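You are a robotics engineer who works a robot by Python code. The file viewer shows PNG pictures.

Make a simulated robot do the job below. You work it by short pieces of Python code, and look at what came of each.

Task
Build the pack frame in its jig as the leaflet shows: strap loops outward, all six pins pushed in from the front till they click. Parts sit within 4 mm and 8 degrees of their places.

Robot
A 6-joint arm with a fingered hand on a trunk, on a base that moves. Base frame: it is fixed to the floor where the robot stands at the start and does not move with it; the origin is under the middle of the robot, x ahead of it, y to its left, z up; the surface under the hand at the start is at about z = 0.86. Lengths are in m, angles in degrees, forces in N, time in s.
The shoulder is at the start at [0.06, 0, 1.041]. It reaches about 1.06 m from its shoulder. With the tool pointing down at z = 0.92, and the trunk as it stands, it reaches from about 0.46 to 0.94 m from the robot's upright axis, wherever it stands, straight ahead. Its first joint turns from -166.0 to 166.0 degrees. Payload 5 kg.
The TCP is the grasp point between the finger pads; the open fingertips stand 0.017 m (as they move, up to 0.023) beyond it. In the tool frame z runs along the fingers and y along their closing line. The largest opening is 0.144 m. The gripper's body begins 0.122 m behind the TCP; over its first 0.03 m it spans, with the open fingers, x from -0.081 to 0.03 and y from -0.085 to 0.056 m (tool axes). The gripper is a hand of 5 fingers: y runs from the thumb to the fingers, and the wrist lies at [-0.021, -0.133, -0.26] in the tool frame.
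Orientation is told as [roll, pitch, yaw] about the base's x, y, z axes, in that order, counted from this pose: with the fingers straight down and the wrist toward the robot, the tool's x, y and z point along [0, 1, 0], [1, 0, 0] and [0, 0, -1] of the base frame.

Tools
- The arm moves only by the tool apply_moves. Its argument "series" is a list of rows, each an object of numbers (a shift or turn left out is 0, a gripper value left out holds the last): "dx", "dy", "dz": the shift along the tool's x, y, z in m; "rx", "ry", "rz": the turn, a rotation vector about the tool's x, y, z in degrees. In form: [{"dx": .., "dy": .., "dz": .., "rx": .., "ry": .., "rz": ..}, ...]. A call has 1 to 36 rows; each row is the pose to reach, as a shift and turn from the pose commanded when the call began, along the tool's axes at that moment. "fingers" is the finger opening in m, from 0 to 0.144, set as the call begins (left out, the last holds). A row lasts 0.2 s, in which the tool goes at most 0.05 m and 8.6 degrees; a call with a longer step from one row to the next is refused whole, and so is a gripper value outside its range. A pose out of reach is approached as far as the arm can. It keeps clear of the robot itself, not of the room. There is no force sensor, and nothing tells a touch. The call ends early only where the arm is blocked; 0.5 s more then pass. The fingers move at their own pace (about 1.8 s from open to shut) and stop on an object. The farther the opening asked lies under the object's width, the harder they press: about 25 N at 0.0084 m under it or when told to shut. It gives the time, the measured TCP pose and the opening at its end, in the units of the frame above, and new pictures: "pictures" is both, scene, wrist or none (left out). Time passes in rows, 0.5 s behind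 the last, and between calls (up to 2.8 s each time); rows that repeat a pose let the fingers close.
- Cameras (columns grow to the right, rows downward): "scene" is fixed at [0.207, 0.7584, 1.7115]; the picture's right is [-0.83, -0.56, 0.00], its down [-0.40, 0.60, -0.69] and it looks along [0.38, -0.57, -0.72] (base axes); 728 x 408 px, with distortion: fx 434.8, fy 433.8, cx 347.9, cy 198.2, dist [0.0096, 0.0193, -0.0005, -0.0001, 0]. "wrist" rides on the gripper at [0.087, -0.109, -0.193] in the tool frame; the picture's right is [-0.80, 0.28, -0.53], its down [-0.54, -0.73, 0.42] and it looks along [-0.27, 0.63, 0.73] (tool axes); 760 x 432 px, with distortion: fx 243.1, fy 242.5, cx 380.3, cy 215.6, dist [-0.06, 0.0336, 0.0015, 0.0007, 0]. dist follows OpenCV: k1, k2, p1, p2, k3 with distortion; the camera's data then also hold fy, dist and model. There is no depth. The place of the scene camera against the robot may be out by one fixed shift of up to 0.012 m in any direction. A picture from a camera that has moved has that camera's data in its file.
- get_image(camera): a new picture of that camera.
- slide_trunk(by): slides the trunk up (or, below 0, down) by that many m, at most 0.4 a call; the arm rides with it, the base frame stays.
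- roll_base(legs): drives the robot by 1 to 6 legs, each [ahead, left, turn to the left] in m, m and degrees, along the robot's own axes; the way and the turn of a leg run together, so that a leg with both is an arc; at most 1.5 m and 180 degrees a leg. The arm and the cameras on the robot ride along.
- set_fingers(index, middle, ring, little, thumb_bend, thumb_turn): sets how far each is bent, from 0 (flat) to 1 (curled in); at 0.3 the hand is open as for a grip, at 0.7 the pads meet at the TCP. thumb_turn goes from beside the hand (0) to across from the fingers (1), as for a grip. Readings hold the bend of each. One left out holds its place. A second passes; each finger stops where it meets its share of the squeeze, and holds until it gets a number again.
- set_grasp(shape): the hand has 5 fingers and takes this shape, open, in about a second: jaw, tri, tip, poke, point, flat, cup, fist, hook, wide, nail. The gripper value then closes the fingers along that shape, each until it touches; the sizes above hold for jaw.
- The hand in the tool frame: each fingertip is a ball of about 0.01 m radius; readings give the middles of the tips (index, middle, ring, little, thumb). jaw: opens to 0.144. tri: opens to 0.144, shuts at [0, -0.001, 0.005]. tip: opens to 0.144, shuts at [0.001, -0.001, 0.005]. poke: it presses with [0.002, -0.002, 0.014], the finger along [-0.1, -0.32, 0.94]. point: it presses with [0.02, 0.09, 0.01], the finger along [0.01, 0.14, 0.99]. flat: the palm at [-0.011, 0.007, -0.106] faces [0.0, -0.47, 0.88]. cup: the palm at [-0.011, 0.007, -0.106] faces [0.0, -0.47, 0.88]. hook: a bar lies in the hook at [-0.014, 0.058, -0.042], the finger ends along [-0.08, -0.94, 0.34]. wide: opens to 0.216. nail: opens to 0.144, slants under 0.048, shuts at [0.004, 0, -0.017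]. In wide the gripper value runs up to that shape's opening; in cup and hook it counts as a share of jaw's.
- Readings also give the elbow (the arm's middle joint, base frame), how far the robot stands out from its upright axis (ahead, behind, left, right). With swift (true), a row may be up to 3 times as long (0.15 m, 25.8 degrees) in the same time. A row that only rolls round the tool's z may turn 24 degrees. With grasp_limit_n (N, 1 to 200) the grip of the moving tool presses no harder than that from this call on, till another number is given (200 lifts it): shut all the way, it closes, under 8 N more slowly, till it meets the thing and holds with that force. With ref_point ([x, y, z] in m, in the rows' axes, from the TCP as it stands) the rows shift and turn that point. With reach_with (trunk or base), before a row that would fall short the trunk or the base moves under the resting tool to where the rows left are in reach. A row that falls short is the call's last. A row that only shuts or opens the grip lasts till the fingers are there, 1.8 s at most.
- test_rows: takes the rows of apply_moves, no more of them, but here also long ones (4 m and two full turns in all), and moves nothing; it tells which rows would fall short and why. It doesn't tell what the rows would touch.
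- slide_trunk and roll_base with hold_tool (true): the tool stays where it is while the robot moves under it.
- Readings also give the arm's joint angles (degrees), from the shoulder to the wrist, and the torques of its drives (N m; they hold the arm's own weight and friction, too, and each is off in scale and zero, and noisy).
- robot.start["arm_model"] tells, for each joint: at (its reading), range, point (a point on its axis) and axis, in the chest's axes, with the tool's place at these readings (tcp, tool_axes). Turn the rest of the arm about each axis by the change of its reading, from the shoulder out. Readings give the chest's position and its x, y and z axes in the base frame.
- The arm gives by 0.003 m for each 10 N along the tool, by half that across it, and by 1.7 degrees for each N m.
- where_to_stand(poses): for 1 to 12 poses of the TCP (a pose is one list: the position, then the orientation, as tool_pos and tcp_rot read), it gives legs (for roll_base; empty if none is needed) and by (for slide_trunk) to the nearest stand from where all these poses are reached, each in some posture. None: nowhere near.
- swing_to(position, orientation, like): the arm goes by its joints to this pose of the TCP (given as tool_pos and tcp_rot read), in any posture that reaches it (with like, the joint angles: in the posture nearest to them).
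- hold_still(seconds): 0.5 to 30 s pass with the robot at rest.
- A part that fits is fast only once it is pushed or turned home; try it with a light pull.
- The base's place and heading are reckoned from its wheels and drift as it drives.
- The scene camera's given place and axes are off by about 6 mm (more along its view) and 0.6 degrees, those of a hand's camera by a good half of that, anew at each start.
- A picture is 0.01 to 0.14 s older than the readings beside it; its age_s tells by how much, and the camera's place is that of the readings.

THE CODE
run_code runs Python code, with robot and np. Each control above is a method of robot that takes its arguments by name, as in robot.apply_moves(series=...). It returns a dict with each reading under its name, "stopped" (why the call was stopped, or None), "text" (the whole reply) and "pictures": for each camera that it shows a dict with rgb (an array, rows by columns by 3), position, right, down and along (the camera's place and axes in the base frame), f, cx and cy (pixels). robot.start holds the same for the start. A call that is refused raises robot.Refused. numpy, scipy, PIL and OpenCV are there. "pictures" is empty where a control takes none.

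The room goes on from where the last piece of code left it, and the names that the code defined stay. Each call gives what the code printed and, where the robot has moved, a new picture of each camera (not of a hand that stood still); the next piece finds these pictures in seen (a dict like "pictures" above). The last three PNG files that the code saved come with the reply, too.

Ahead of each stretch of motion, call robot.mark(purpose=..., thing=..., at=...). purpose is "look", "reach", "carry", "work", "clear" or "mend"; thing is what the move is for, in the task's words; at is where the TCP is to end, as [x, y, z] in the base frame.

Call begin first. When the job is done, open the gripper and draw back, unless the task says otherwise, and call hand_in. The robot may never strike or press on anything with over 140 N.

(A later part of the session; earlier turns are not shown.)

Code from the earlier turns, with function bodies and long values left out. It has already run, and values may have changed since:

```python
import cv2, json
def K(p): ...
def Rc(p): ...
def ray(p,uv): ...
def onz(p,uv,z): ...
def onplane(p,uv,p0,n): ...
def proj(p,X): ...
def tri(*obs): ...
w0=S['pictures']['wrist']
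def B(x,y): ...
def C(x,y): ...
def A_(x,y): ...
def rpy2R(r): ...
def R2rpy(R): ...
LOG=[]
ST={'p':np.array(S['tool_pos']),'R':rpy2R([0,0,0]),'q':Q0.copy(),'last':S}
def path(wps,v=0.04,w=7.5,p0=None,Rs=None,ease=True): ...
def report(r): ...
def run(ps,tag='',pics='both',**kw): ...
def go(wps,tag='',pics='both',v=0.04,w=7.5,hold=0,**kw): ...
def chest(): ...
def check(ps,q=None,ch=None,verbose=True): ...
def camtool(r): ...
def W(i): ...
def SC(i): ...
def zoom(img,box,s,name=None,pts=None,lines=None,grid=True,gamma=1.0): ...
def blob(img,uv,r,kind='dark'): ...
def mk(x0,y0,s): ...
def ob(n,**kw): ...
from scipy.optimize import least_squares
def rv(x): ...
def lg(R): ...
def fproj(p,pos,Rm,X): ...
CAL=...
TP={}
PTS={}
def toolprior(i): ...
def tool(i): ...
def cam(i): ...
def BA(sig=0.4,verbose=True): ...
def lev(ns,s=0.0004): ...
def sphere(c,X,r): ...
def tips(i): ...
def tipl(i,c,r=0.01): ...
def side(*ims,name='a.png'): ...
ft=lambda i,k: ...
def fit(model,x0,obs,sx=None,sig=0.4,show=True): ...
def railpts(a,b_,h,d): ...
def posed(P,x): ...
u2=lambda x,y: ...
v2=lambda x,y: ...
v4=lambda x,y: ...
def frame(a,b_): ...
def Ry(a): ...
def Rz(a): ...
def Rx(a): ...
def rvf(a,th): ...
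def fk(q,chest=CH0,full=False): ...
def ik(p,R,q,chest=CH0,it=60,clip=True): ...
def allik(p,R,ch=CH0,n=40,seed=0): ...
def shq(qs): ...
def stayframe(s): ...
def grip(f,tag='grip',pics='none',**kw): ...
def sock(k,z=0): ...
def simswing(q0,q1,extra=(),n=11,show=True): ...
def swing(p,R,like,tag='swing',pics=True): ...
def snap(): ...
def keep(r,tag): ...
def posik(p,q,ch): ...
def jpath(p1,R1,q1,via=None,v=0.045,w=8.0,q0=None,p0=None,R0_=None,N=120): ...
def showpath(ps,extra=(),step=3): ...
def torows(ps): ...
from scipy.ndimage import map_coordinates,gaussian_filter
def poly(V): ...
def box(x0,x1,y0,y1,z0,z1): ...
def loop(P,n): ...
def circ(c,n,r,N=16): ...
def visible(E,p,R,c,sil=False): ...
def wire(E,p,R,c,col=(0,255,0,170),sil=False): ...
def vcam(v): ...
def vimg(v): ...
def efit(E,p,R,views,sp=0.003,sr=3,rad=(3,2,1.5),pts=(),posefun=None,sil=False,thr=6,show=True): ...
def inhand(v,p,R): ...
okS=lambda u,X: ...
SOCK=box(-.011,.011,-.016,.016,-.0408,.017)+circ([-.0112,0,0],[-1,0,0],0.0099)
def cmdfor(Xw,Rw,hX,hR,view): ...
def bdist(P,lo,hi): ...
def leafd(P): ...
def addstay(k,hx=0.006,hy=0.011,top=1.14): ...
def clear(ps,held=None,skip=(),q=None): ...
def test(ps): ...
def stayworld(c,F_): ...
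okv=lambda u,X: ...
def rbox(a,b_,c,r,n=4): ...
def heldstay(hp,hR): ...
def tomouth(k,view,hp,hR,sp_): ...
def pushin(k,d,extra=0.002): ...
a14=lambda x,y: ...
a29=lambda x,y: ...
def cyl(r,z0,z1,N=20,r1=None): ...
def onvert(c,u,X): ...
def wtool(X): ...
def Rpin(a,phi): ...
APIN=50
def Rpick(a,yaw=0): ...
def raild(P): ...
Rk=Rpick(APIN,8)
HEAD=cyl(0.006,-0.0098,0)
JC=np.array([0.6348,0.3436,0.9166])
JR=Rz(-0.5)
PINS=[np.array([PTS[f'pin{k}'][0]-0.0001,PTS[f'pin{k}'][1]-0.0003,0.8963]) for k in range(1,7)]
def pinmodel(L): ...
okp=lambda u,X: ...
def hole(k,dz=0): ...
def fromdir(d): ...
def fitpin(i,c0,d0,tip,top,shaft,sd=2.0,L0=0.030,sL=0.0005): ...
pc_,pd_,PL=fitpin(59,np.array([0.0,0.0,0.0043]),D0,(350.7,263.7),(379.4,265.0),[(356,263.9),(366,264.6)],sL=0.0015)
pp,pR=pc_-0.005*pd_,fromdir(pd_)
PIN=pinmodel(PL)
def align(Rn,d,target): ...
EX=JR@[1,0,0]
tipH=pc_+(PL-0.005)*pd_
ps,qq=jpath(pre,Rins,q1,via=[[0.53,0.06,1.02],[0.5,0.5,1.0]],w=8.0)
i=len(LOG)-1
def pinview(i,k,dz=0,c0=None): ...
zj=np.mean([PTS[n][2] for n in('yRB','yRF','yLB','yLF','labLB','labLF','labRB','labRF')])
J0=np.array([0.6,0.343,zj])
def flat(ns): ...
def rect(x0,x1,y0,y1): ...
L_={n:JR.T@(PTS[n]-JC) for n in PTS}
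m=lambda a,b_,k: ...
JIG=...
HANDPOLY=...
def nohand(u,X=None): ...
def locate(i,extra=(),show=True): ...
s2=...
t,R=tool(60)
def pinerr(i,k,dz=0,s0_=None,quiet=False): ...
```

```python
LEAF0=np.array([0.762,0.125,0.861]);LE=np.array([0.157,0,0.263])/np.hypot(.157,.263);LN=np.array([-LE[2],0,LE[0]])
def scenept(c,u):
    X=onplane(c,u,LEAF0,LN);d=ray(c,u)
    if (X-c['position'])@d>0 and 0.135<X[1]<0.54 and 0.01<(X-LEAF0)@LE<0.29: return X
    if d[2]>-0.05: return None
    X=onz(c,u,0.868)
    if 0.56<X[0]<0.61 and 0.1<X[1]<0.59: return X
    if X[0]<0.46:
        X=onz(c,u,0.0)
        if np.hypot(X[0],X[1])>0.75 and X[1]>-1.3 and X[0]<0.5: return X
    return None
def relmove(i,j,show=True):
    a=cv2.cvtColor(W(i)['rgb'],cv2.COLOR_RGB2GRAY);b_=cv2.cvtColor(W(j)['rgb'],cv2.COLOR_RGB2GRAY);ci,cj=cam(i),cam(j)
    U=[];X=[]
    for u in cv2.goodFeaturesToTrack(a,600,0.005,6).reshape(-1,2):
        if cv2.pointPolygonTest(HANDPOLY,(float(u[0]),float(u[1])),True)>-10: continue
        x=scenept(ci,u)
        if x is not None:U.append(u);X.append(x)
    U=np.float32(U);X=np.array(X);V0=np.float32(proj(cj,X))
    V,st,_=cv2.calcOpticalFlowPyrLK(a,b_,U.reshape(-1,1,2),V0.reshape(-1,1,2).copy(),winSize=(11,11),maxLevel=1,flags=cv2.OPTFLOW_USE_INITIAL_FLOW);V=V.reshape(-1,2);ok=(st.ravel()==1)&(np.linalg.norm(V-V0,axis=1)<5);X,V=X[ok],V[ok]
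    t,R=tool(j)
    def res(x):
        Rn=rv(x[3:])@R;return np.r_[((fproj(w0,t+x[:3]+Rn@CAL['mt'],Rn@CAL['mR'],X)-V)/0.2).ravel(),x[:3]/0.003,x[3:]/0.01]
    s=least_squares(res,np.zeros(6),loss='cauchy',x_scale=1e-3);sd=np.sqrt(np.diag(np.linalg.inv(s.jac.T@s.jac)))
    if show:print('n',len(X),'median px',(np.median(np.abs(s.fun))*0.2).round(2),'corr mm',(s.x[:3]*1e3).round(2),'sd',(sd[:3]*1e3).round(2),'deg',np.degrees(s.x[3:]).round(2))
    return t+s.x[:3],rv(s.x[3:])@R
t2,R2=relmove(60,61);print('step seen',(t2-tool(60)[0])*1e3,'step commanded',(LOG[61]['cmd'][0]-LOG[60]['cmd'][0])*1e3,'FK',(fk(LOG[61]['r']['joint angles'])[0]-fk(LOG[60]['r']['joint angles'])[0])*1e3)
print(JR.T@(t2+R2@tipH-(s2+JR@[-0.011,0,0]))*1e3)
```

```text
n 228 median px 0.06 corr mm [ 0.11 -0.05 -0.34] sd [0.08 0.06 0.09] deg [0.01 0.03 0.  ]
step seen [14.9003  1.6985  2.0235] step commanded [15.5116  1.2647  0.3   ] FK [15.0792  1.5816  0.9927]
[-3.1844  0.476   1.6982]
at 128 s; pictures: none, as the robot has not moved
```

```python
p=ST['p']+JR@[0.002,-0.0004,-0.0017]
r=run([(p,ST['R'])]+[(p+EX*d,ST['R']) for d in(0.002,0.005,0.008,0.011,0.013)],'inPL',pics='wrist');print(r['fingertips']);e=pinerr(len(LOG)-1,'L')
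```

```text
#62 t=129.6 stop=None pos=[0.6059, 0.5145, 0.9204] rot=[39.4, 14.8, -98.5] err_mm=[-4.4 -0.2  2.4] err_deg=[-0.15  0.18 -0.22] open=0.0121 q=[-58.6, 57.3, 0.0, 46.7, -74.7, 110.0, 144.7] tq=[3.03, -34.75, 1.02, -15.09, -3.28, -2.13, -0.28] chest=[0.0005, 0.0023, 1.041]
[[0.0004, 0.0141, 0.0055], [-0.0117, -0.0026, -0.0833], [-0.0361, -0.0071, -0.0929], [-0.0522, -0.0078, -0.1003], [-0.0007, -0.0149, 0.0029]]
socket [0.6362 0.5134 0.9166] tip-hole mm [7.7 0.8 0.6] dir [ 1.     -0.0063 -0.0043]
at 130 s; pictures: scene, wrist, a.png
```

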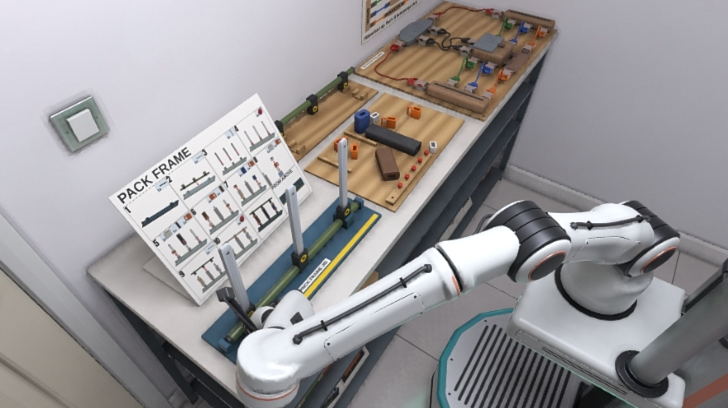

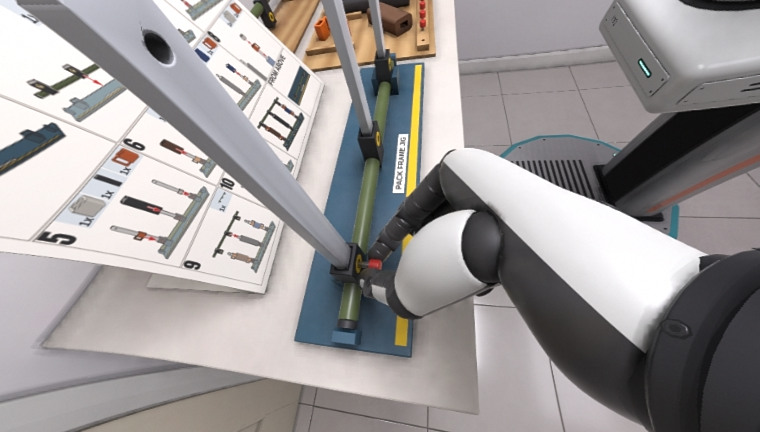

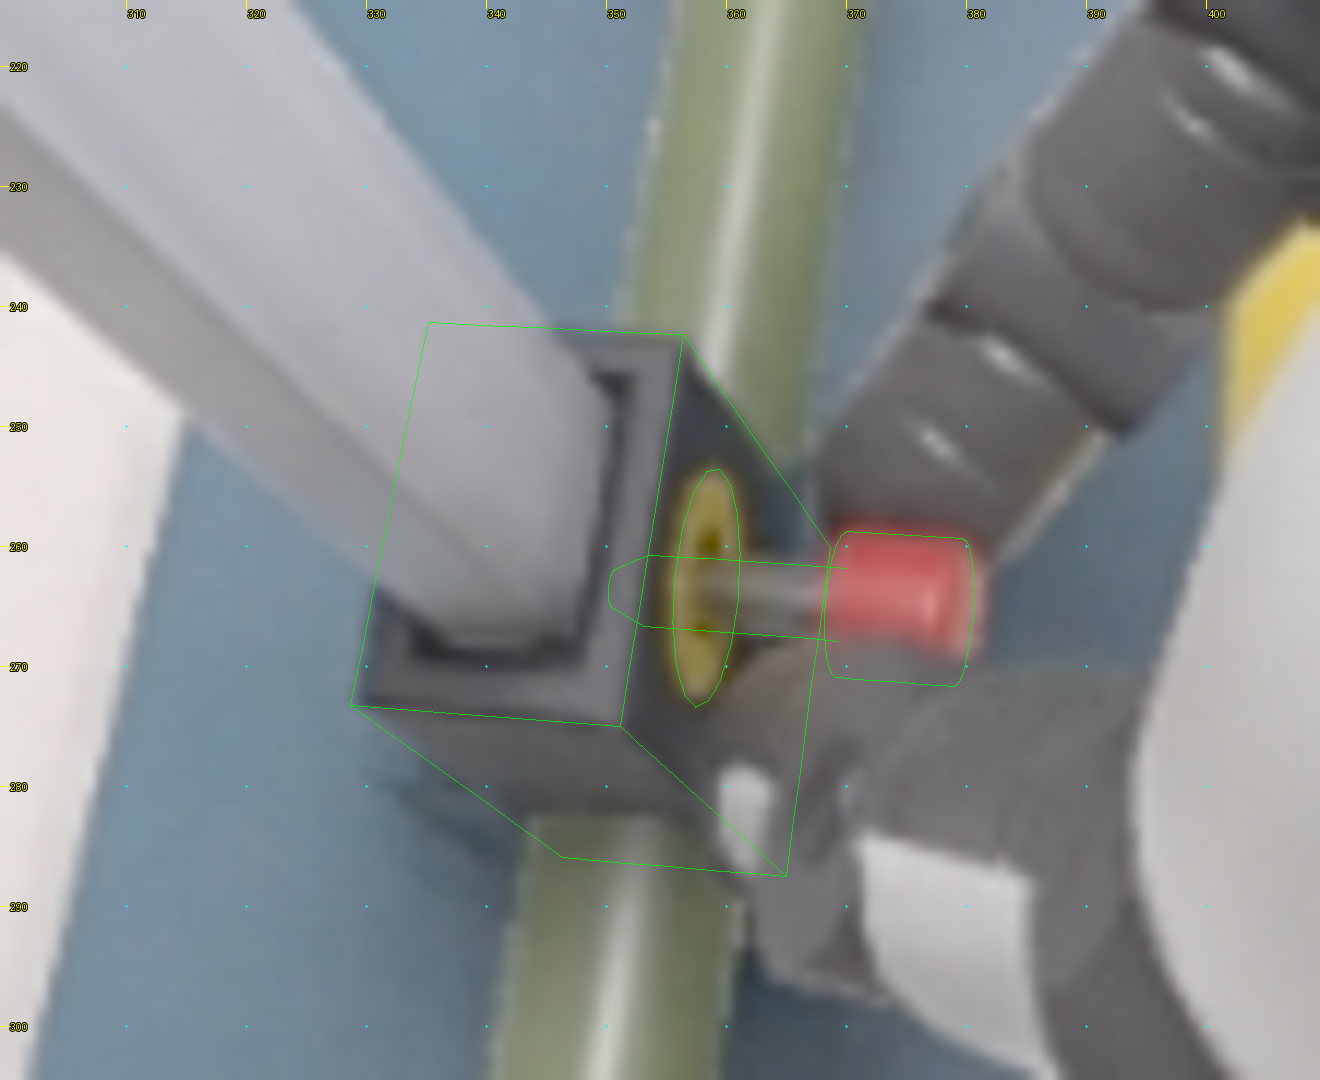

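```python
p=ST['p'].copy()
r=run([(p+JR@d,ST['R']) for d in np.array([[-0.001,-0.0003,-0.0008],[-0.001,-0.0005,-0.0016],[0.001,-0.0005,-0.0016],[0.003,-0.0005,-0.0014]])],'inPL2',pics='wrist');print(r['fingertips']);e=pinerr(len(LOG)-1,'L')
```

```text
#63 t=130.7 stop=None pos=[0.6058, 0.5148, 0.9193] rot=[39.4, 14.8, -98.5] err_mm=[-7.5  0.6  2.7] err_deg=[-0.15  0.18 -0.22] open=0.0123 q=[-58.6, 57.3, 0.0, 46.8, -74.6, 109.8, 144.8] tq=[6.58, -32.78, 0.45, -14.16, -3.67, -2.7, -0.08] chest=[-0.0009, 0.0018, 1.0407]
[[0.002, 0.012, 0.0047], [-0.0117, -0.0026, -0.0833], [-0.0361, -0.0071, -0.0929], [-0.0522, -0.0078, -0.1003], [-0.0007, -0.0149, 0.0029]]
socket [0.6362 0.5134 0.9166] tip-hole mm [ 7.7  0.3 -0.2] dir [ 1.     -0.0075 -0.0036]
at 131 s; pictures: scene, wrist, a.png
```

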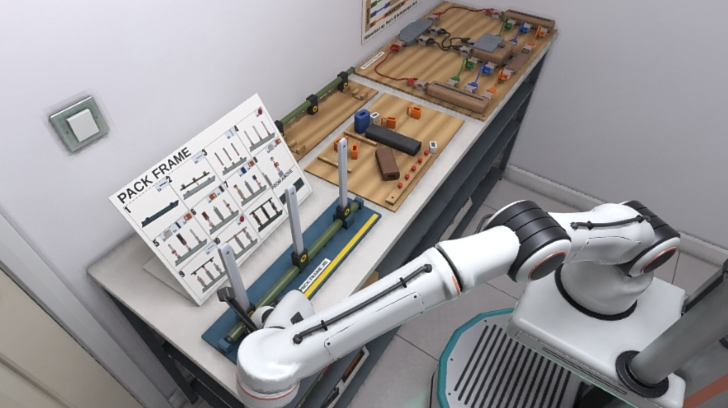

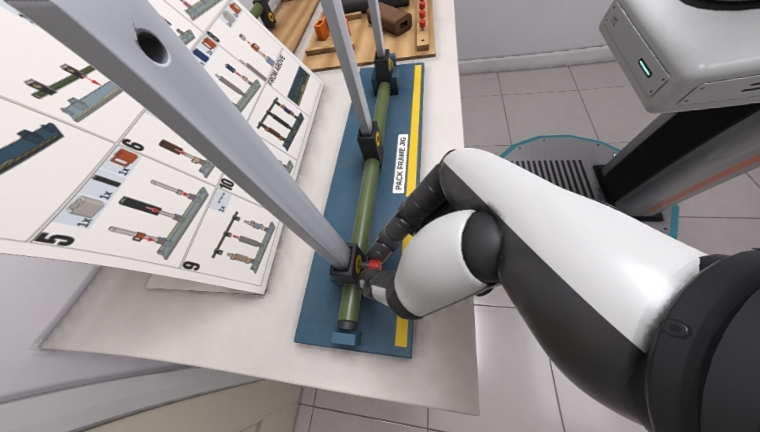

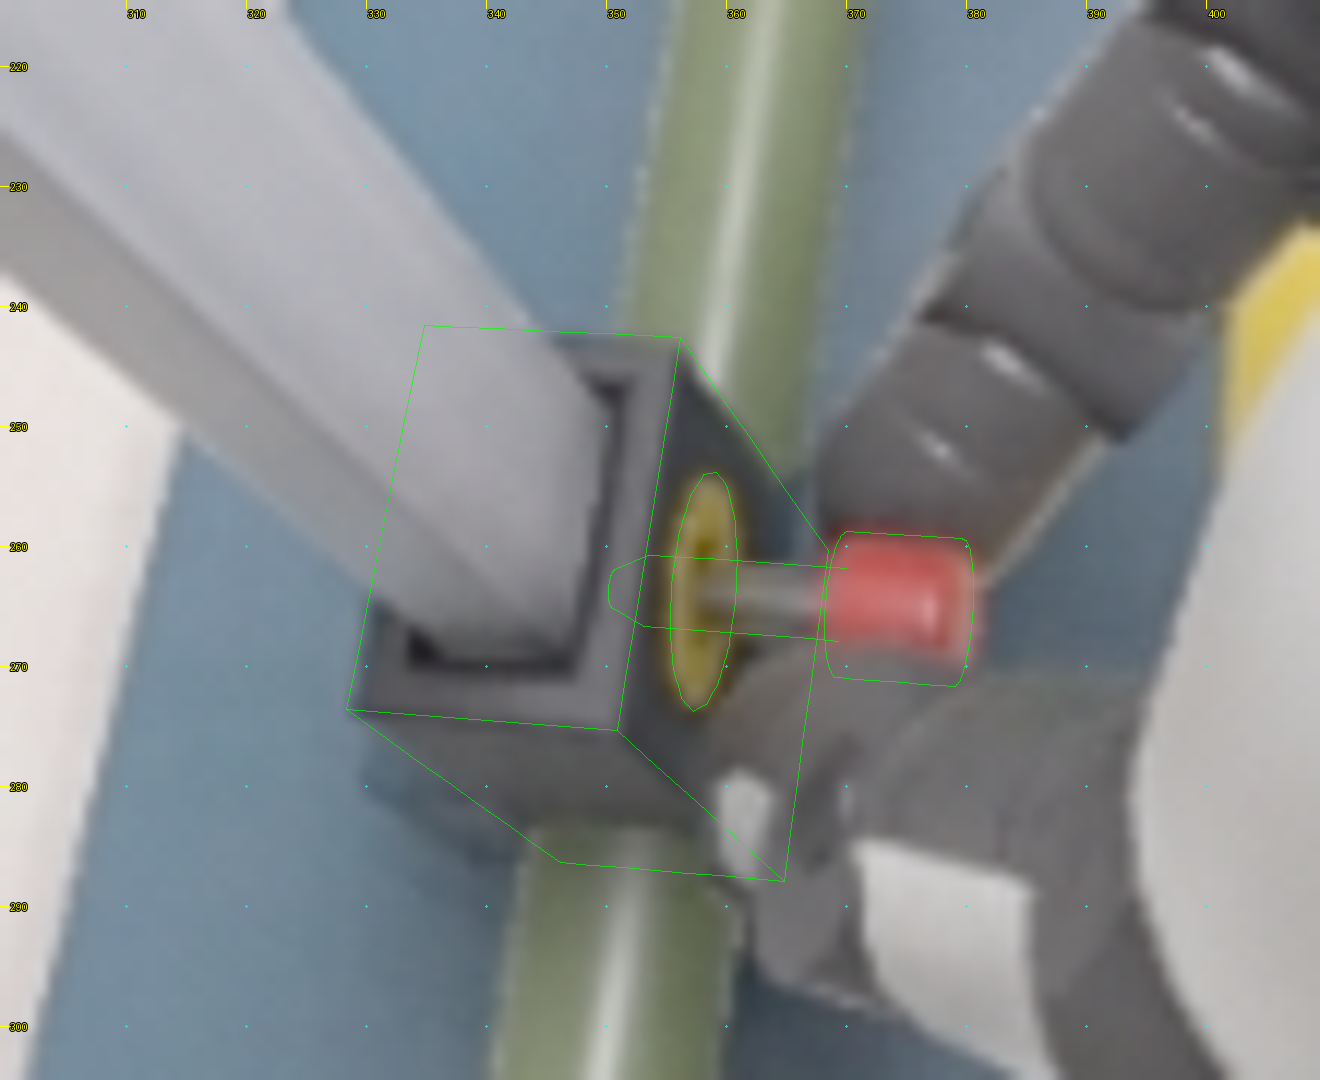

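```python
p=ST['p']+JR@[-0.005,0,0]
run([(p,ST['R'])],'unload',pics='none')
grip(0.021,'relPL')
r=go([(p+JR@[-0.021,0,0],None,0.008)],'behindPL');i=len(LOG)-1
locate(i);t,R=tool(i)
zoom(W(i)['rgb'],(300,215,410,305),12,'a.png',gamma=.6,lines=wire(PIN,hole('L')-(PL-0.0077)*EX,fromdir(EX),cam(i),sil=True)+wire(SOCK,sock('L'),JR,cam(i)))
zoom(SC(i)['rgb'],(225,290,285,345),14,'b.png',gamma=.6,lines=wire(PIN,hole('L')-(PL-0.0077)*EX,fromdir(EX),cam('S'),sil=True))
```

```text
#64 t=131.3 stop=None pos=[0.6055, 0.5143, 0.9191] rot=[39.6, 15.0, -98.4] err_mm=[-2.8  0.1  2.5] err_deg=[ 0.02 -0.04 -0.17] open=0.0123 q=[-58.7, 56.7, 0.0, 48.0, -74.4, 109.0, 145.7] tq=[2.49, -32.94, 0.87, -13.97, -2.58, -0.82, -0.25] chest=[0.0012, 0.0022, 1.0408]
#65 t=132.6 stop=None pos=[0.6061, 0.5149, 0.919] rot=[39.8, 14.9, -98.2] err_mm=[-2.2  0.7  2.4] err_deg=[-0.1  -0.21 -0.02] open=0.0198 q=[-58.7, 56.8, 0.0, 47.9, -74.4, 109.0, 145.7] tq=[2.08, -32.89, 0.83, -13.22, -2.2, -0.29, -0.29] chest=[0.0011, 0.0022, 1.0409]
   tips [0.0012, 0.0153, 0.0043] [-0.0122, -0.0032, -0.0833] [-0.0004, -0.0196, 0.004]
#66 t=134.0 stop=None pos=[0.5866, 0.5141, 0.9175] rot=[39.7, 14.8, -98.5] err_mm=[-0.7 -0.3  0.9] err_deg=[-0.19 -0.1  -0.29] open=0.0202 q=[-60.0, 54.3, 0.0, 52.5, -73.5, 107.7, 148.7] tq=[-0.1, -35.66, 0.24, -14.01, -2.11, -0.44, -0.25] chest=[0.0015, 0.0022, 1.0408]
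efit [(66, 151, 0.2)] d [ 0.  -0.1  0.6] [-0.06 -0.01 -0.04] sd [0.31 0.63 0.71] [0.11 0.15 0.06] []
at 134 s; pictures: scene, wrist, a.png, b.png
```

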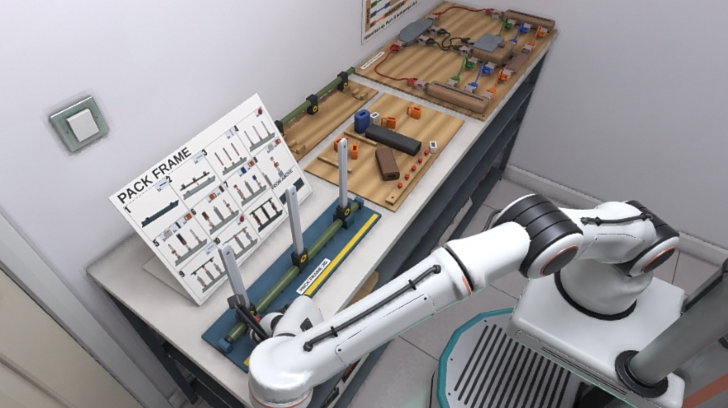

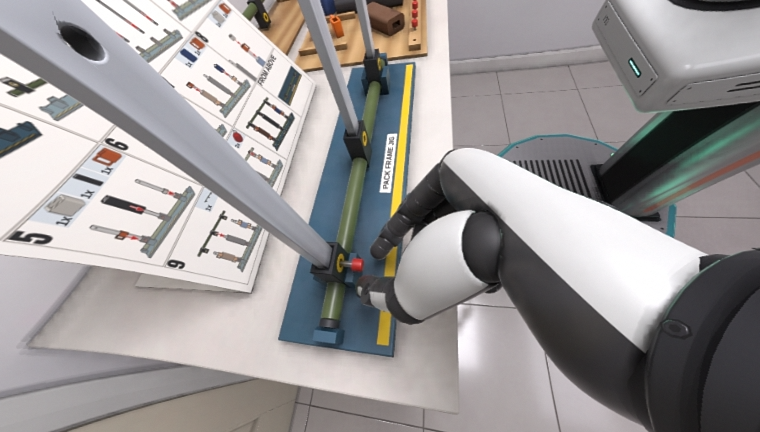

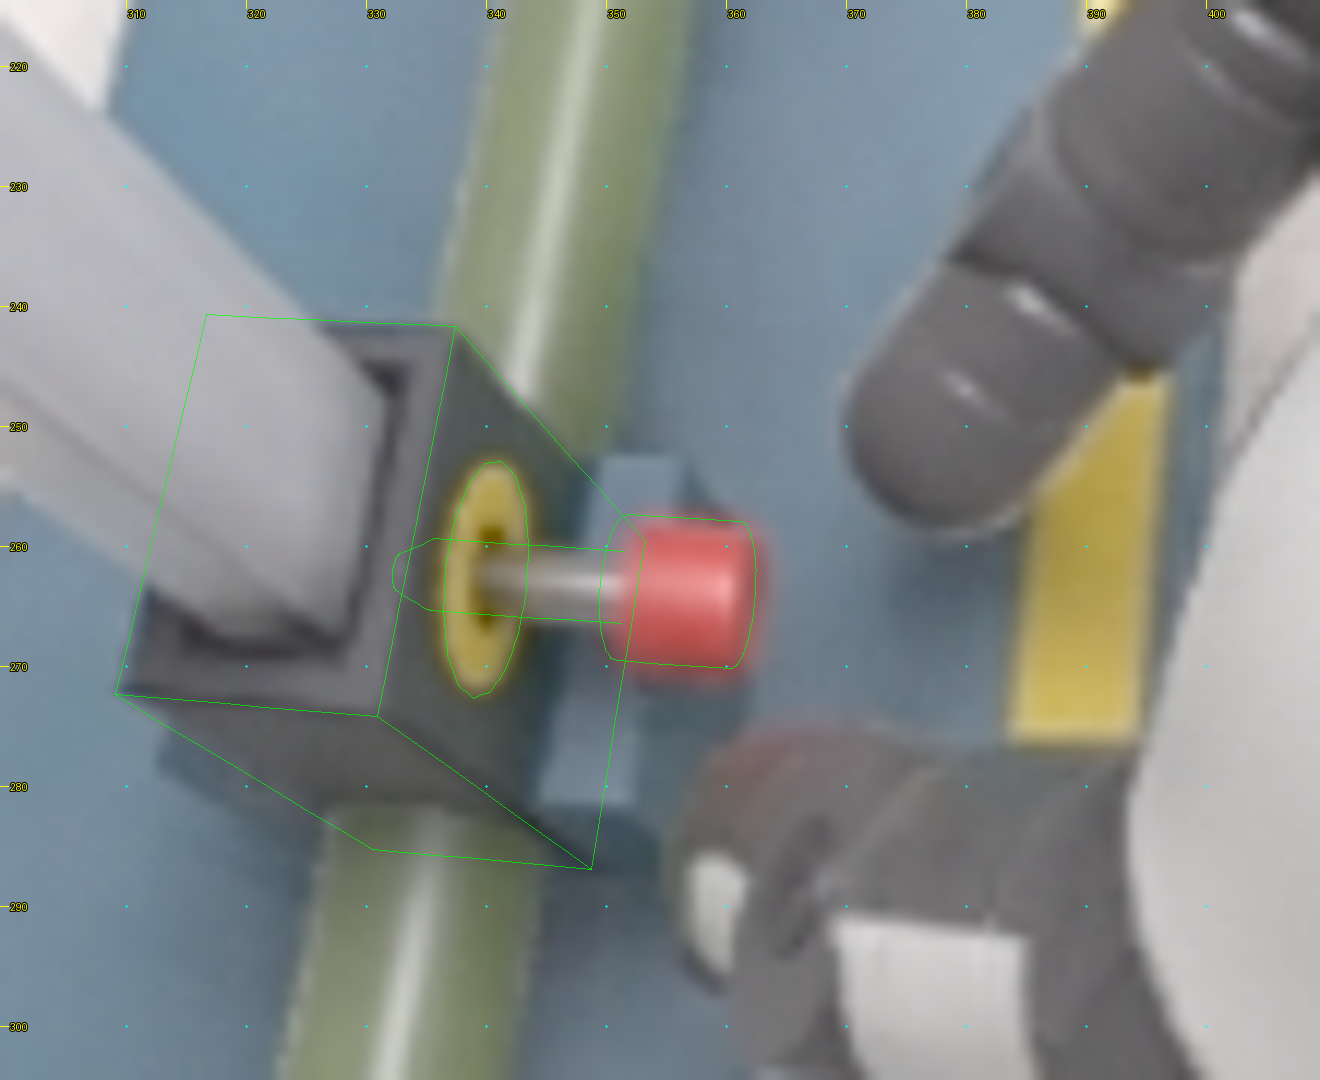

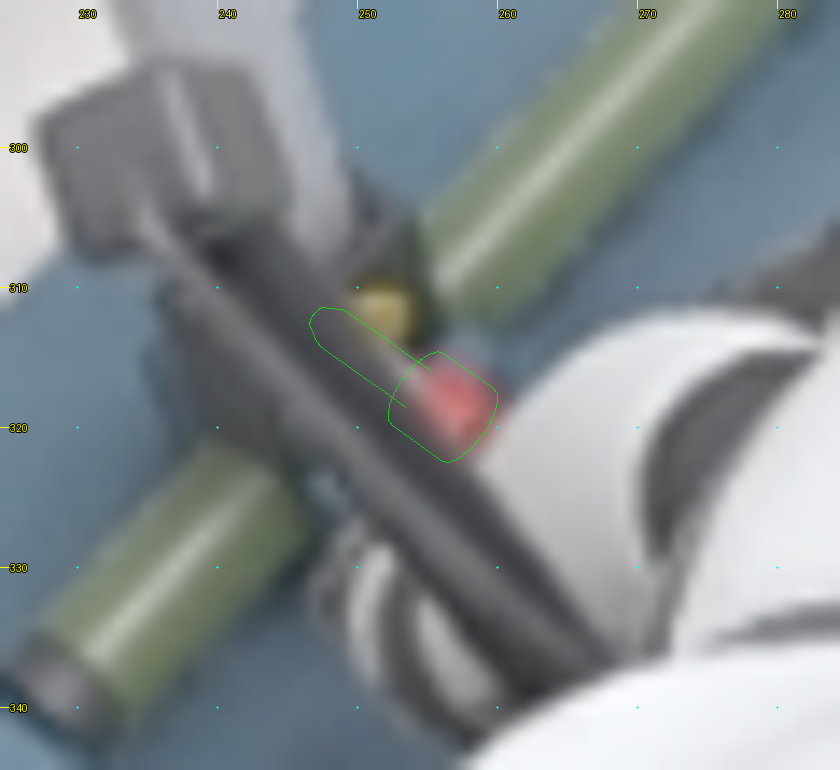

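```python
TIPC=np.array([0.0,-0.0003,0.0042])
t,R=tool(66);e=JR.T@(t+R@TIPC-hole('L'));print(e)
grip(0.0,'closePL',grasp_limit_n=25)
p0=ST['p']+JR@[0,-e[1],-e[2]+0.0005]
r=go([(p0+EX*(-e[0]-0.034),None,0.004),(p0+EX*(-e[0]-0.0184+0.007),None,0.005)],'pushPL',pics='wrist');i=len(LOG)-1;print(r['fingertips'])
def pinhome(i,k,dz=0,c0=None):
    locate(i,show=False);t,R=tool(i);c0=sock(k,dz) if c0 is None else c0;print('tips from face mm',JR.T@(t+R@TIPC-(c0-0.011*EX))*1e3)
    zoom(W(i)['rgb'],(320,225,410,300),12,'a.png',gamma=.6,lines=wire(PIN,c0-(0.011+0.0098)*EX,fromdir(EX),cam(i),sil=True)+wire(SOCK,c0,JR,cam(i)))
pinhome(i,'L')
```

```text
[-0.0352  0.0002 -0.0027]
#67 t=135.3 stop=None pos=[0.5861, 0.5136, 0.9175] rot=[39.5, 14.8, -98.4] err_mm=[-1.2 -0.8  0.9] err_deg=[-0.16  0.09 -0.14] open=0.0002 q=[-60.0, 54.2, 0.0, 52.8, -73.4, 107.7, 148.8] tq=[-0.22, -34.97, 1.13, -14.48, -2.23, -0.3, -0.26] chest=[0.0014, 0.0022, 1.0409]
   tips [0.0032, 0.008, 0.0062] [-0.0123, -0.0048, -0.0704] [-0.0008, -0.0069, 0.0044]
#68 t=136.9 stop=None pos=[0.6039, 0.5144, 0.9217] rot=[39.4, 14.8, -98.7] err_mm=[-7.2  0.4  1.9] err_deg=[-0.15  0.18 -0.42] open=0.0002 q=[-58.6, 56.8, 0.0, 47.4, -74.5, 109.8, 145.0] tq=[6.19, -35.55, 1.05, -16.02, -4.38, -3.11, -0.12] chest=[-0.0003, 0.002, 1.0404]
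[[0.0018, 0.0077, 0.0061], [-0.0116, -0.0035, -0.0834], [-0.0362, -0.0065, -0.0929], [-0.0519, -0.007, -0.0999], [-0.0011, -0.0073, 0.0035]]
tips from face mm [-18.5473   0.6253   1.4913]
at 137 s; pictures: scene, wrist, a.png
```

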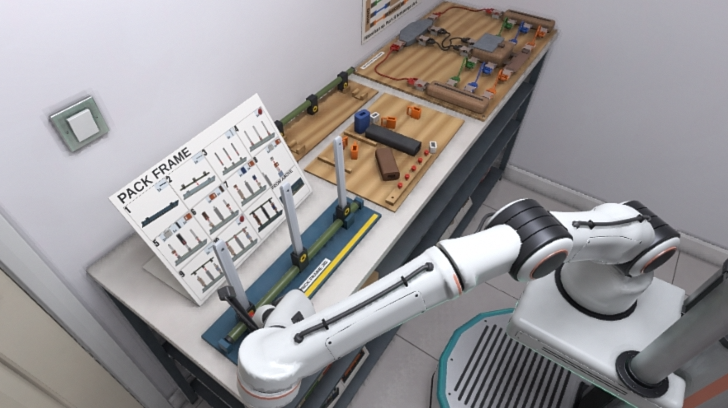

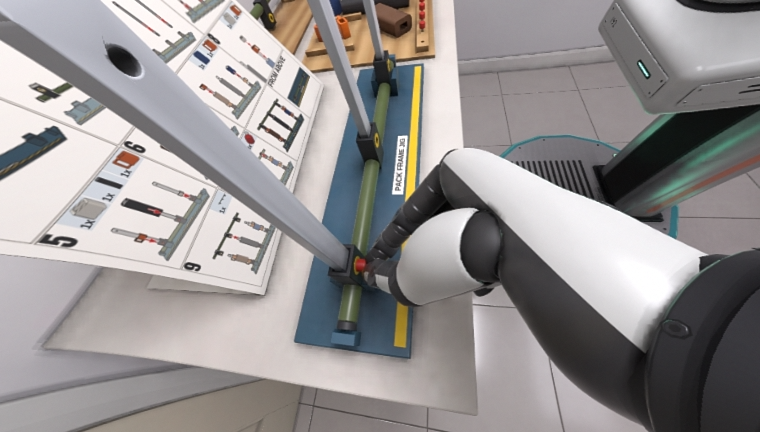

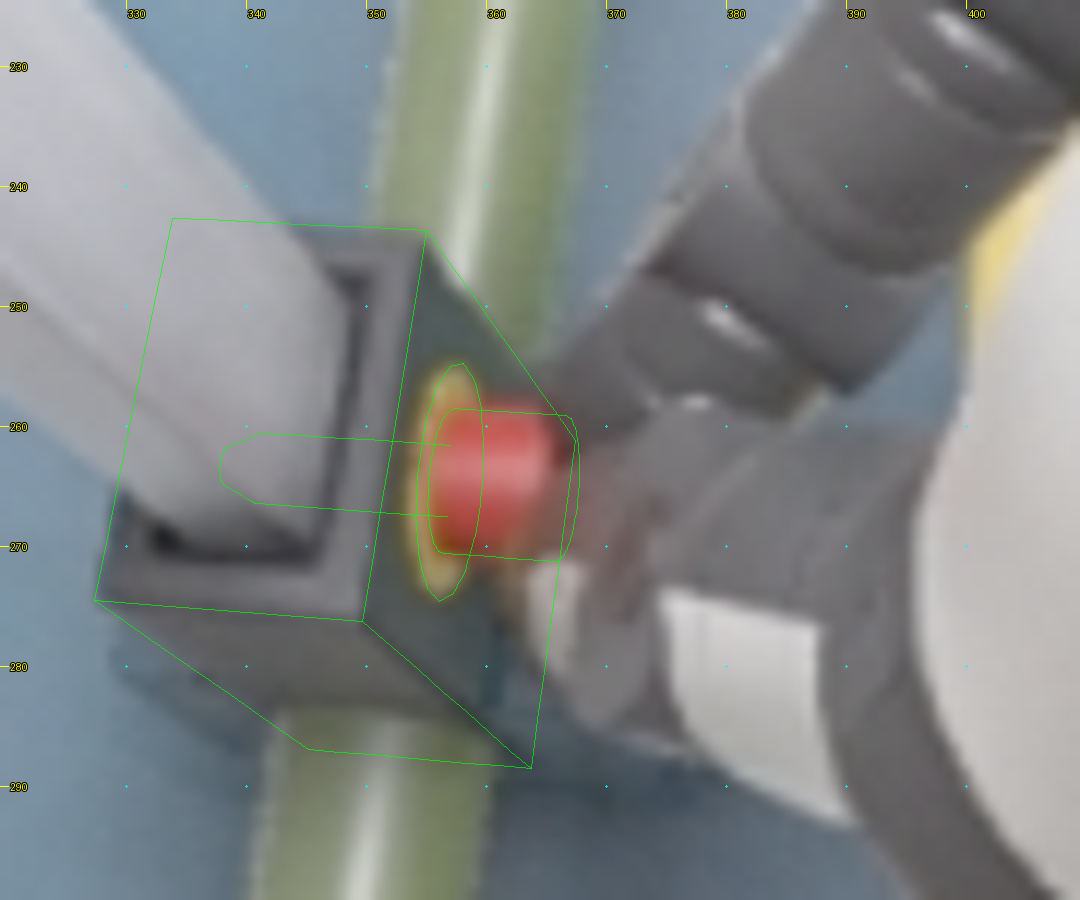

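```python
robot.mark(purpose='clear',thing='first pin',at=(ST['p']-0.035*EX).tolist())
r=go([(ST['p']-0.035*EX,None,0.015)],'offPL',pics='both',fingers=0.024);i=len(LOG)-1
locate(i)
s2,sR2=efit(SOCK,sock('L'),JR,[(i,lambda u,X:X[2]>-0.011 and not(X[0]>0 and X[1]<0.012))],sp=[0.0007,0.0005,0.0004],sr=[0.2,2,0.2]);print(s2)
hp_,_=efit(cyl(0.006,-0.0098,0),s2-0.0208*EX,fromdir(EX),[(i,lambda u,X:X[2]>-0.009)],sp=[0.002,0.0003,0.0003],sr=0.5,sil=True);print('head end from face mm',(s2-0.011*EX-hp_)@EX*1e3)
zoom(W(i)['rgb'],(300,225,390,300),12,'a.png',gamma=.6,lines=wire(PIN,s2-(0.011+0.0098)*EX,fromdir(EX),cam(i),sil=True)+wire(SOCK,s2,sR2,cam(i)))
```

```text
#69 t=138.5 stop=None pos=[0.5748, 0.5134, 0.922] rot=[39.6, 14.9, -98.4] err_mm=[-1.3 -0.9  2.2] err_deg=[-0.08 -0.02 -0.17] open=0.0254 q=[-60.8, 52.6, 0.0, 55.0, -73.2, 107.5, 149.9] tq=[-0.24, -34.04, 0.94, -14.39, -2.17, -0.27, -0.35] chest=[0.0011, 0.0014, 1.041]
efit [(69, 158, 0.18)] d [-0.4 -0.2  0.6] [-0.07 -0.01 -0.  ] sd [0.31 0.41 0.63] [0.11 0.15 0.06] []
efit [(69, 44, 0.23)] d [-0.1 -0.1 -0. ] [-0.   -0.31  0.  ] sd [0.29 0.21 0.38] [0.2  0.85 0.19] []
[0.6362 0.5135 0.9166]
efit [(69, 10, 0.21)] d [ 0.  -0.1  0. ] [ 0.   -0.   -0.02] sd [0.32 0.27 0.3 ] [0.5 0.5 0.5] []
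head end from face mm 9.75563527423652
at 138 s; pictures: scene, wrist, a.png
```

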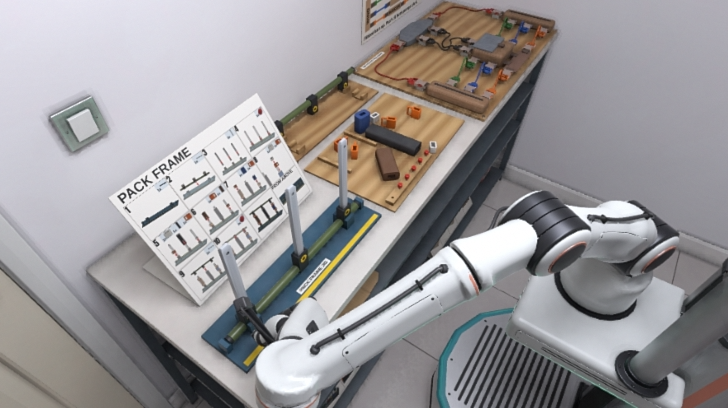

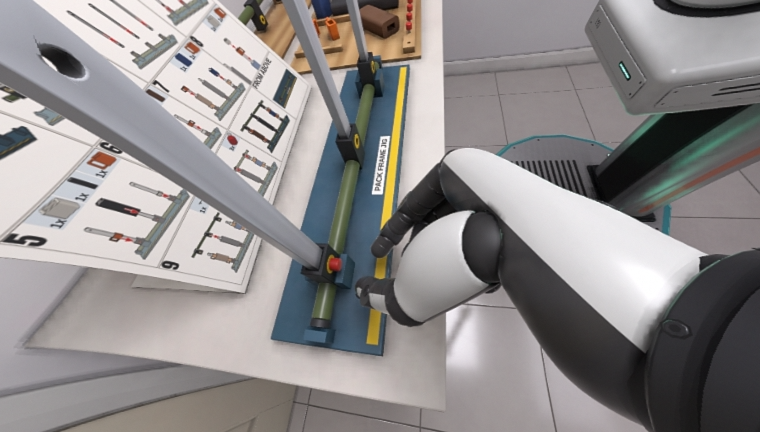

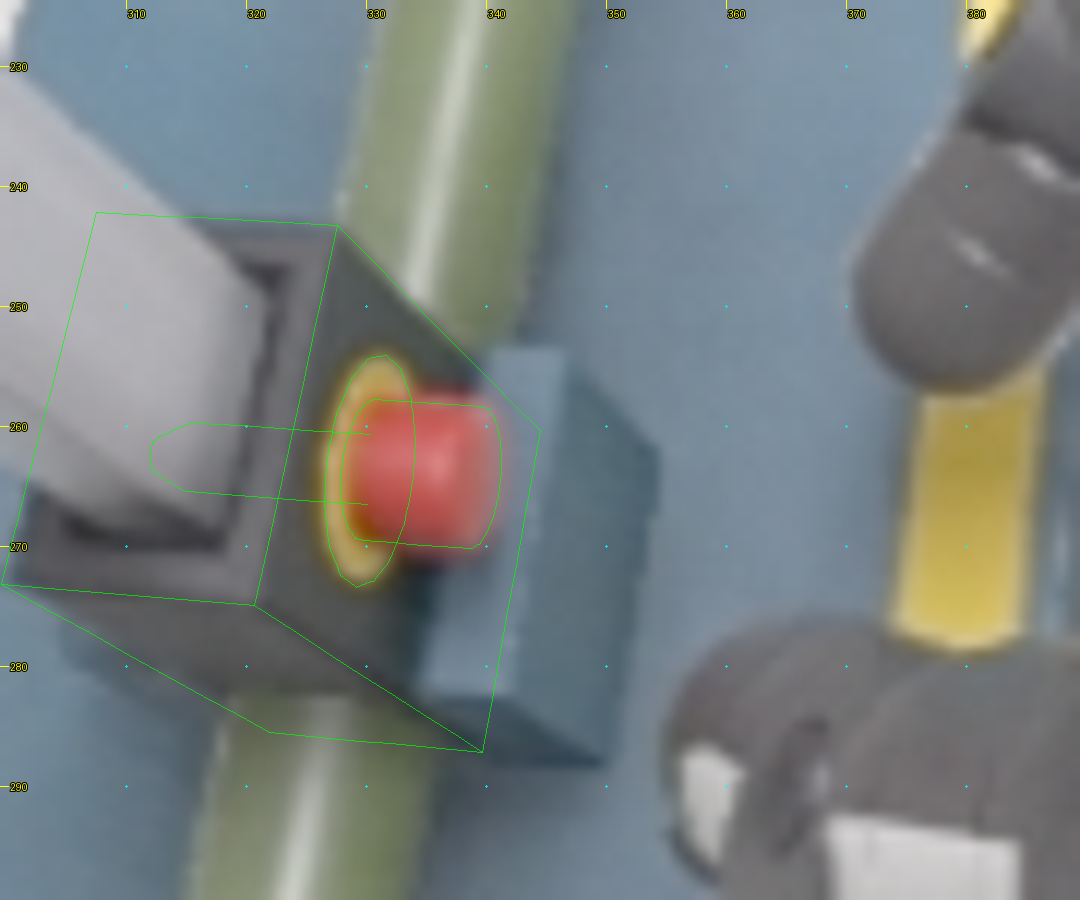

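```python
cS=cam('S')
for i in(56,59,60,62,63,66,68,69):
    out=[]
    for k in'LMR':
        u0=proj(cS,sock(k,0.206)-0.005*EX)
        best=None;img=SC(i)['rgb'] if 'scene' in LOG[i]['r']['pictures'] else None
        if img is None: continue
        g_=gaussian_filter(img.astype(float).mean(2),0.7)-gaussian_filter(img.astype(float).mean(2),2.0)
        x0,y0=int(u0[0])-(9 if i==68 else 2),int(u0[1])-(9 if i==68 else 3);w_=g_[y0:int(u0[1])+4,x0:int(u0[0])+4];yy,xx=np.unravel_index(w_.argmin(),w_.shape)
        u=blob(img,(x0+xx,y0+yy),2);out.append((JR.T@(onz(cS,u,JC[2]+0.206)-sock(k,0.206)+0.005*EX)*1e3)[:2].round(1))
    if out:print(i,out)
side(*[zoom(SC(i)['rgb'],(210,235,245,275),10,pts=[proj(cS,sock('L',0.206)-0.005*EX)]) for i in(59,66,68,69)])
```

```text
56 [array([-1.1, -0.1]), array([-0.8,  0.2]), array([-1.2,  0.6])]
59 [array([-1.1, -0.2]), array([-0.8,  0.3]), array([-1.2,  0.6])]
60 [array([-1. , -0.3]), array([-0.8,  0.2]), array([-1.1,  0.5])]
66 [array([-1.1,  0.6]), array([-0.9,  0.5]), array([-1.1,  0.4])]
69 [array([-0.7,  0.4]), array([-0.7,  0.5]), array([-0.8,  0.3])]
Traceback (most recent call last):
  File "code80", line 13, in <module>
    side(*[zoom(SC(i)['rgb'],(210,235,245,275),10,pts=[proj(cS,sock('L',0.206)-0.005*EX)]) for i in(59,66,68,69)])
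                ~~^^^
  File "code6", line 3, in SC
    def SC(i): return LOG[i]['r']['pictures']['scene']
                      ~~~~~~~~~~~~~~~~~~~~~~~^^^^^^^^^
KeyError: 'scene'
at 138 s; pictures: none, as the robot has not moved
```

```python
DN=np.array([0.755,-0.10,0.648]);DN/=np.linalg.norm(DN);DOWN=np.array([0,0,-1.])
def topin(n,via,yaw=8):
    global Rk
    Rk=align(Rpick(APIN,yaw),DN,DOWN);gp=PINS[n]+[0,0,-0.0047]-Rk@TIPC;pre=gp+[0,0,0.028]
    q1=[q for q in allik(pre,Rk,chest()) if q[5]>0][0]
    ps,qq=jpath(pre,Rk,q1,via=via,w=8.3);clear(ps)
    if not test(ps): return
    robot.mark(purpose='reach',thing='pin',at=gp.tolist())
    run(ps,f'nearP{n+1}',pics='wrist',fingers=0.024);return lookpin(n)
def lookpin(n):
    i=len(LOG)-1;t,R=tool(i)
    E=[(a+PINS[k]-PINS[n],b_+PINS[k]-PINS[n],ns) for k in range(n,min(n+2,6)) for a,b_,ns in HEAD]
    ph=efit(E,PINS[n],np.eye(3),[(i,lambda u,X:not(np.hypot(u[0]-368,u[1]-292)<17 or u[1]>295 or np.hypot(u[0]-379,u[1]-247)<11.5))],sp=0.0008,sr=0.15,sil=True)[0]
    print('pin in tool',R.T@(ph+[0,0,-0.0049]-t))
    zoom(W(i)['rgb'],(310,215,420,315),9,'a.png',gamma=.8,lines=tipl(i,cam(i))+wire(E,ph,np.eye(3),cam(i),sil=True));return ph
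ph=topin(1,[[0.50,0.48,1.02],[0.55,0.0,1.03]])
```

```text
rows 19 ikerr 0.0 qend [ -25.    7.    0.  134. -110.   59.   61.] maxstep 7.0 clear(d,row,sphere) {'table': (0.038, 18, 2), 'rail': (0.032, 0, 0), 'tray': (0.007, 18, 2), 'stayL': (0.044, 0, 2), 'stayR': (0.049, 11, 5)}
every row is in reach
#70 t=142.8 stop=None pos=[0.5692, -0.0022, 0.9248] rot=[-49.6, -5.8, 8.3] err_mm=[-2.2 -1.2  2.4] err_deg=[-0.23 -0.09  0.31] open=0.0252 q=[-25.5, 6.4, 0.0, 134.3, -109.9, 59.5, 60.8] tq=[0.56, -18.07, 0.59, -12.61, -1.71, 1.4, 0.02] chest=[-0.0002, 0.0008, 1.0405]
efit [(70, 27, 0.13)] d [-0.1 -0.5  1.1] [-0.01  0.   -0.  ] sd [0.5  0.64 0.29] [0.14 0.15 0.15] []
pin in tool [ 0.0225 -0.0018  0.0235]
at 143 s; pictures: scene, wrist, a.png
```

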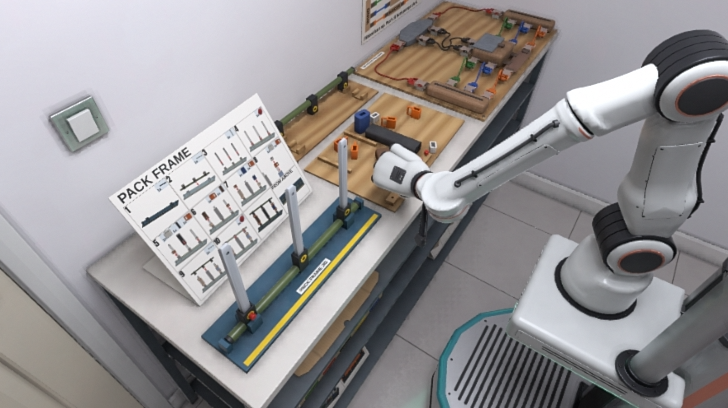

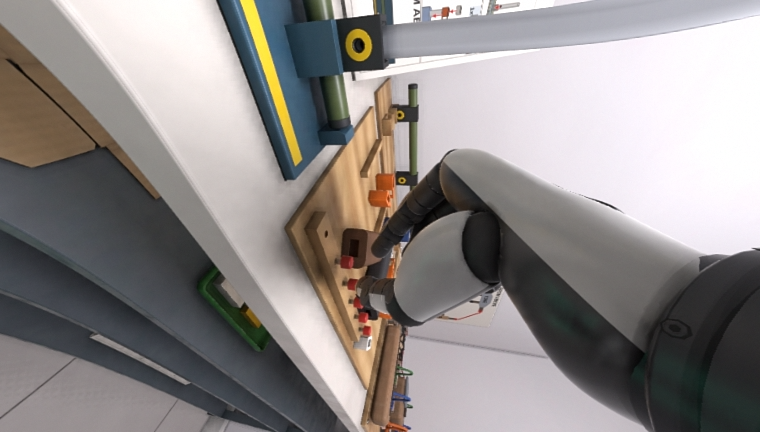

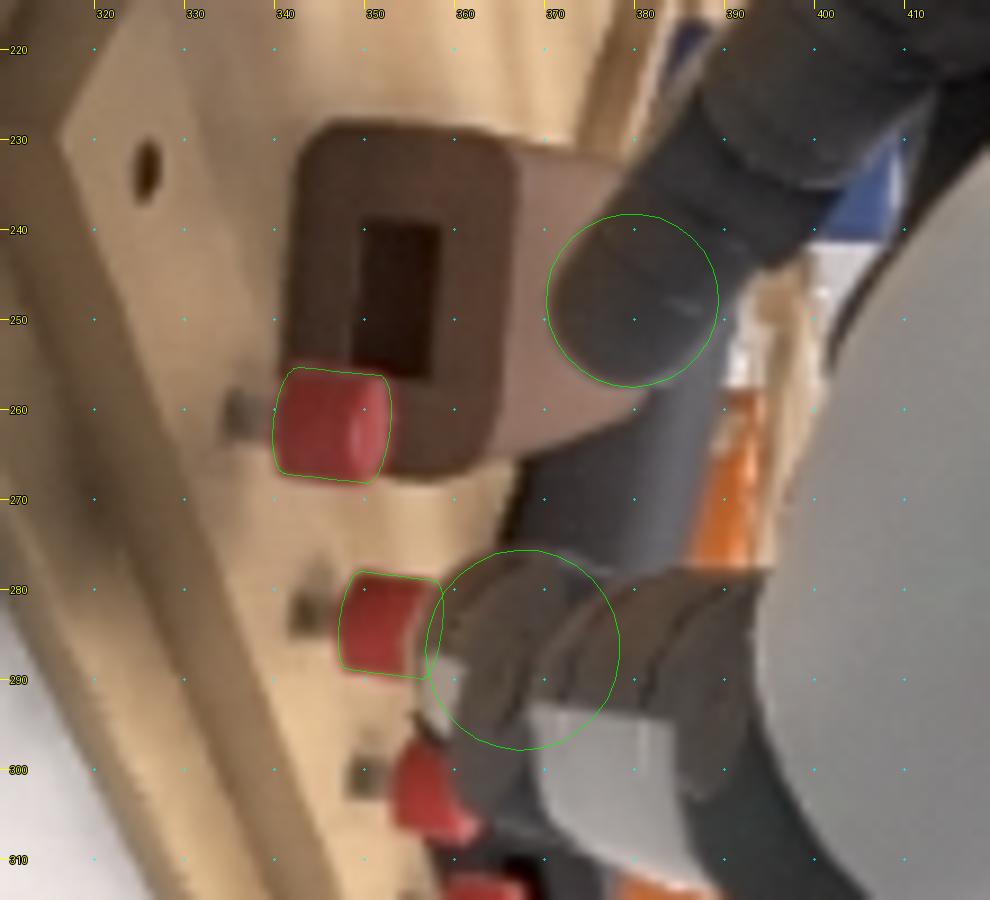

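```python
def takepin(n,ph,nxt):
    i=len(LOG)-1;pc,Rcm=cmdfor(ph+[0,0,-0.0047],Rk,TIPC,np.eye(3),i)
    go([(pc+[0,0,0.005],Rcm,0.012),(pc,Rcm,0.005)],f'atP{n+1}',pics='wrist');i=len(LOG)-1;t,R=tool(i)
    p2=efit(HEAD,ph,np.eye(3),[(i,lambda u,X:u[1]<270 and u[1]>257.5)],sp=0.0009,sr=0.3,sil=True)[0];e=R.T@(p2+[0,0,-0.0049]-t)-TIPC;print('off centre mm',e*1e3)
    if np.linalg.norm(e)>0.0022: lookpin(n);return False
    r=run([(ST['p'],ST['R'])]*4,'gripP',pics='none',fingers=0.0,grasp_limit_n=12)
    robot.mark(purpose='carry',thing='pin',at=list(nxt))
    r=go([(ST['p']+[0,0,0.016],None,0.007),(ST['p']+[0,0,0.04],None,0.015)],'liftP',pics='wrist');print(r['fingertips'][0],r['fingertips'][4])
    zoom(W(len(LOG)-1)['rgb'],(340,245,395,285),20,'a.png',gamma=.8);return True
takepin(1,ph,sock('M')-0.03*EX)
```

```text
#71 t=144.1 stop=None pos=[0.5723, -0.0007, 0.8947] rot=[-49.0, -5.6, 7.9] err_mm=[-0.6  0.2  1.8] err_deg=[0.1  0.04 0.18] open=0.0252 q=[-25.1, 10.7, 0.0, 134.3, -113.2, 59.2, 66.3] tq=[-0.6, -18.86, 0.41, -12.7, -1.5, 1.74, 0.11] chest=[-0.0001, 0.0008, 1.0405]
efit [(71, 12, 0.09)] d [ 0.5  0.8 -1.3] [ 0.   -0.01  0.  ] sd [0.63 0.72 0.28] [0.3 0.3 0.3] []
off centre mm [-0.9031 -0.8999  0.0831]
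#72 t=147.1 stop=None pos=[0.5721, -0.0011, 0.8947] rot=[-49.0, -5.6, 7.9] err_mm=[-0.8 -0.2  1.8] err_deg=[0.1  0.04 0.18] open=0.0102 q=[-25.1, 10.6, 0.0, 134.3, -113.2, 59.2, 66.4] tq=[-0.54, -18.46, 0.36, -12.33, -1.57, 1.43, 0.09] chest=[-0.0003, 0.0008, 1.0405]
#73 t=148.5 stop=None pos=[0.5718, -0.0002, 0.9344] rot=[-48.9, -5.6, 7.6] err_mm=[-1.1  0.7  1.5] err_deg=[ 0.2   0.05 -0.11] open=0.0124 q=[-25.2, 5.5, 0.0, 133.1, -107.4, 59.0, 58.2] tq=[-0.81, -16.89, 0.35, -13.54, -1.74, 1.4, 0.05] chest=[-0.0002, 0.0008, 1.0404]
[0.0006, 0.0136, 0.0053] [-0.0001, -0.0148, 0.0043]
at 149 s; pictures: scene, wrist, a.png
```

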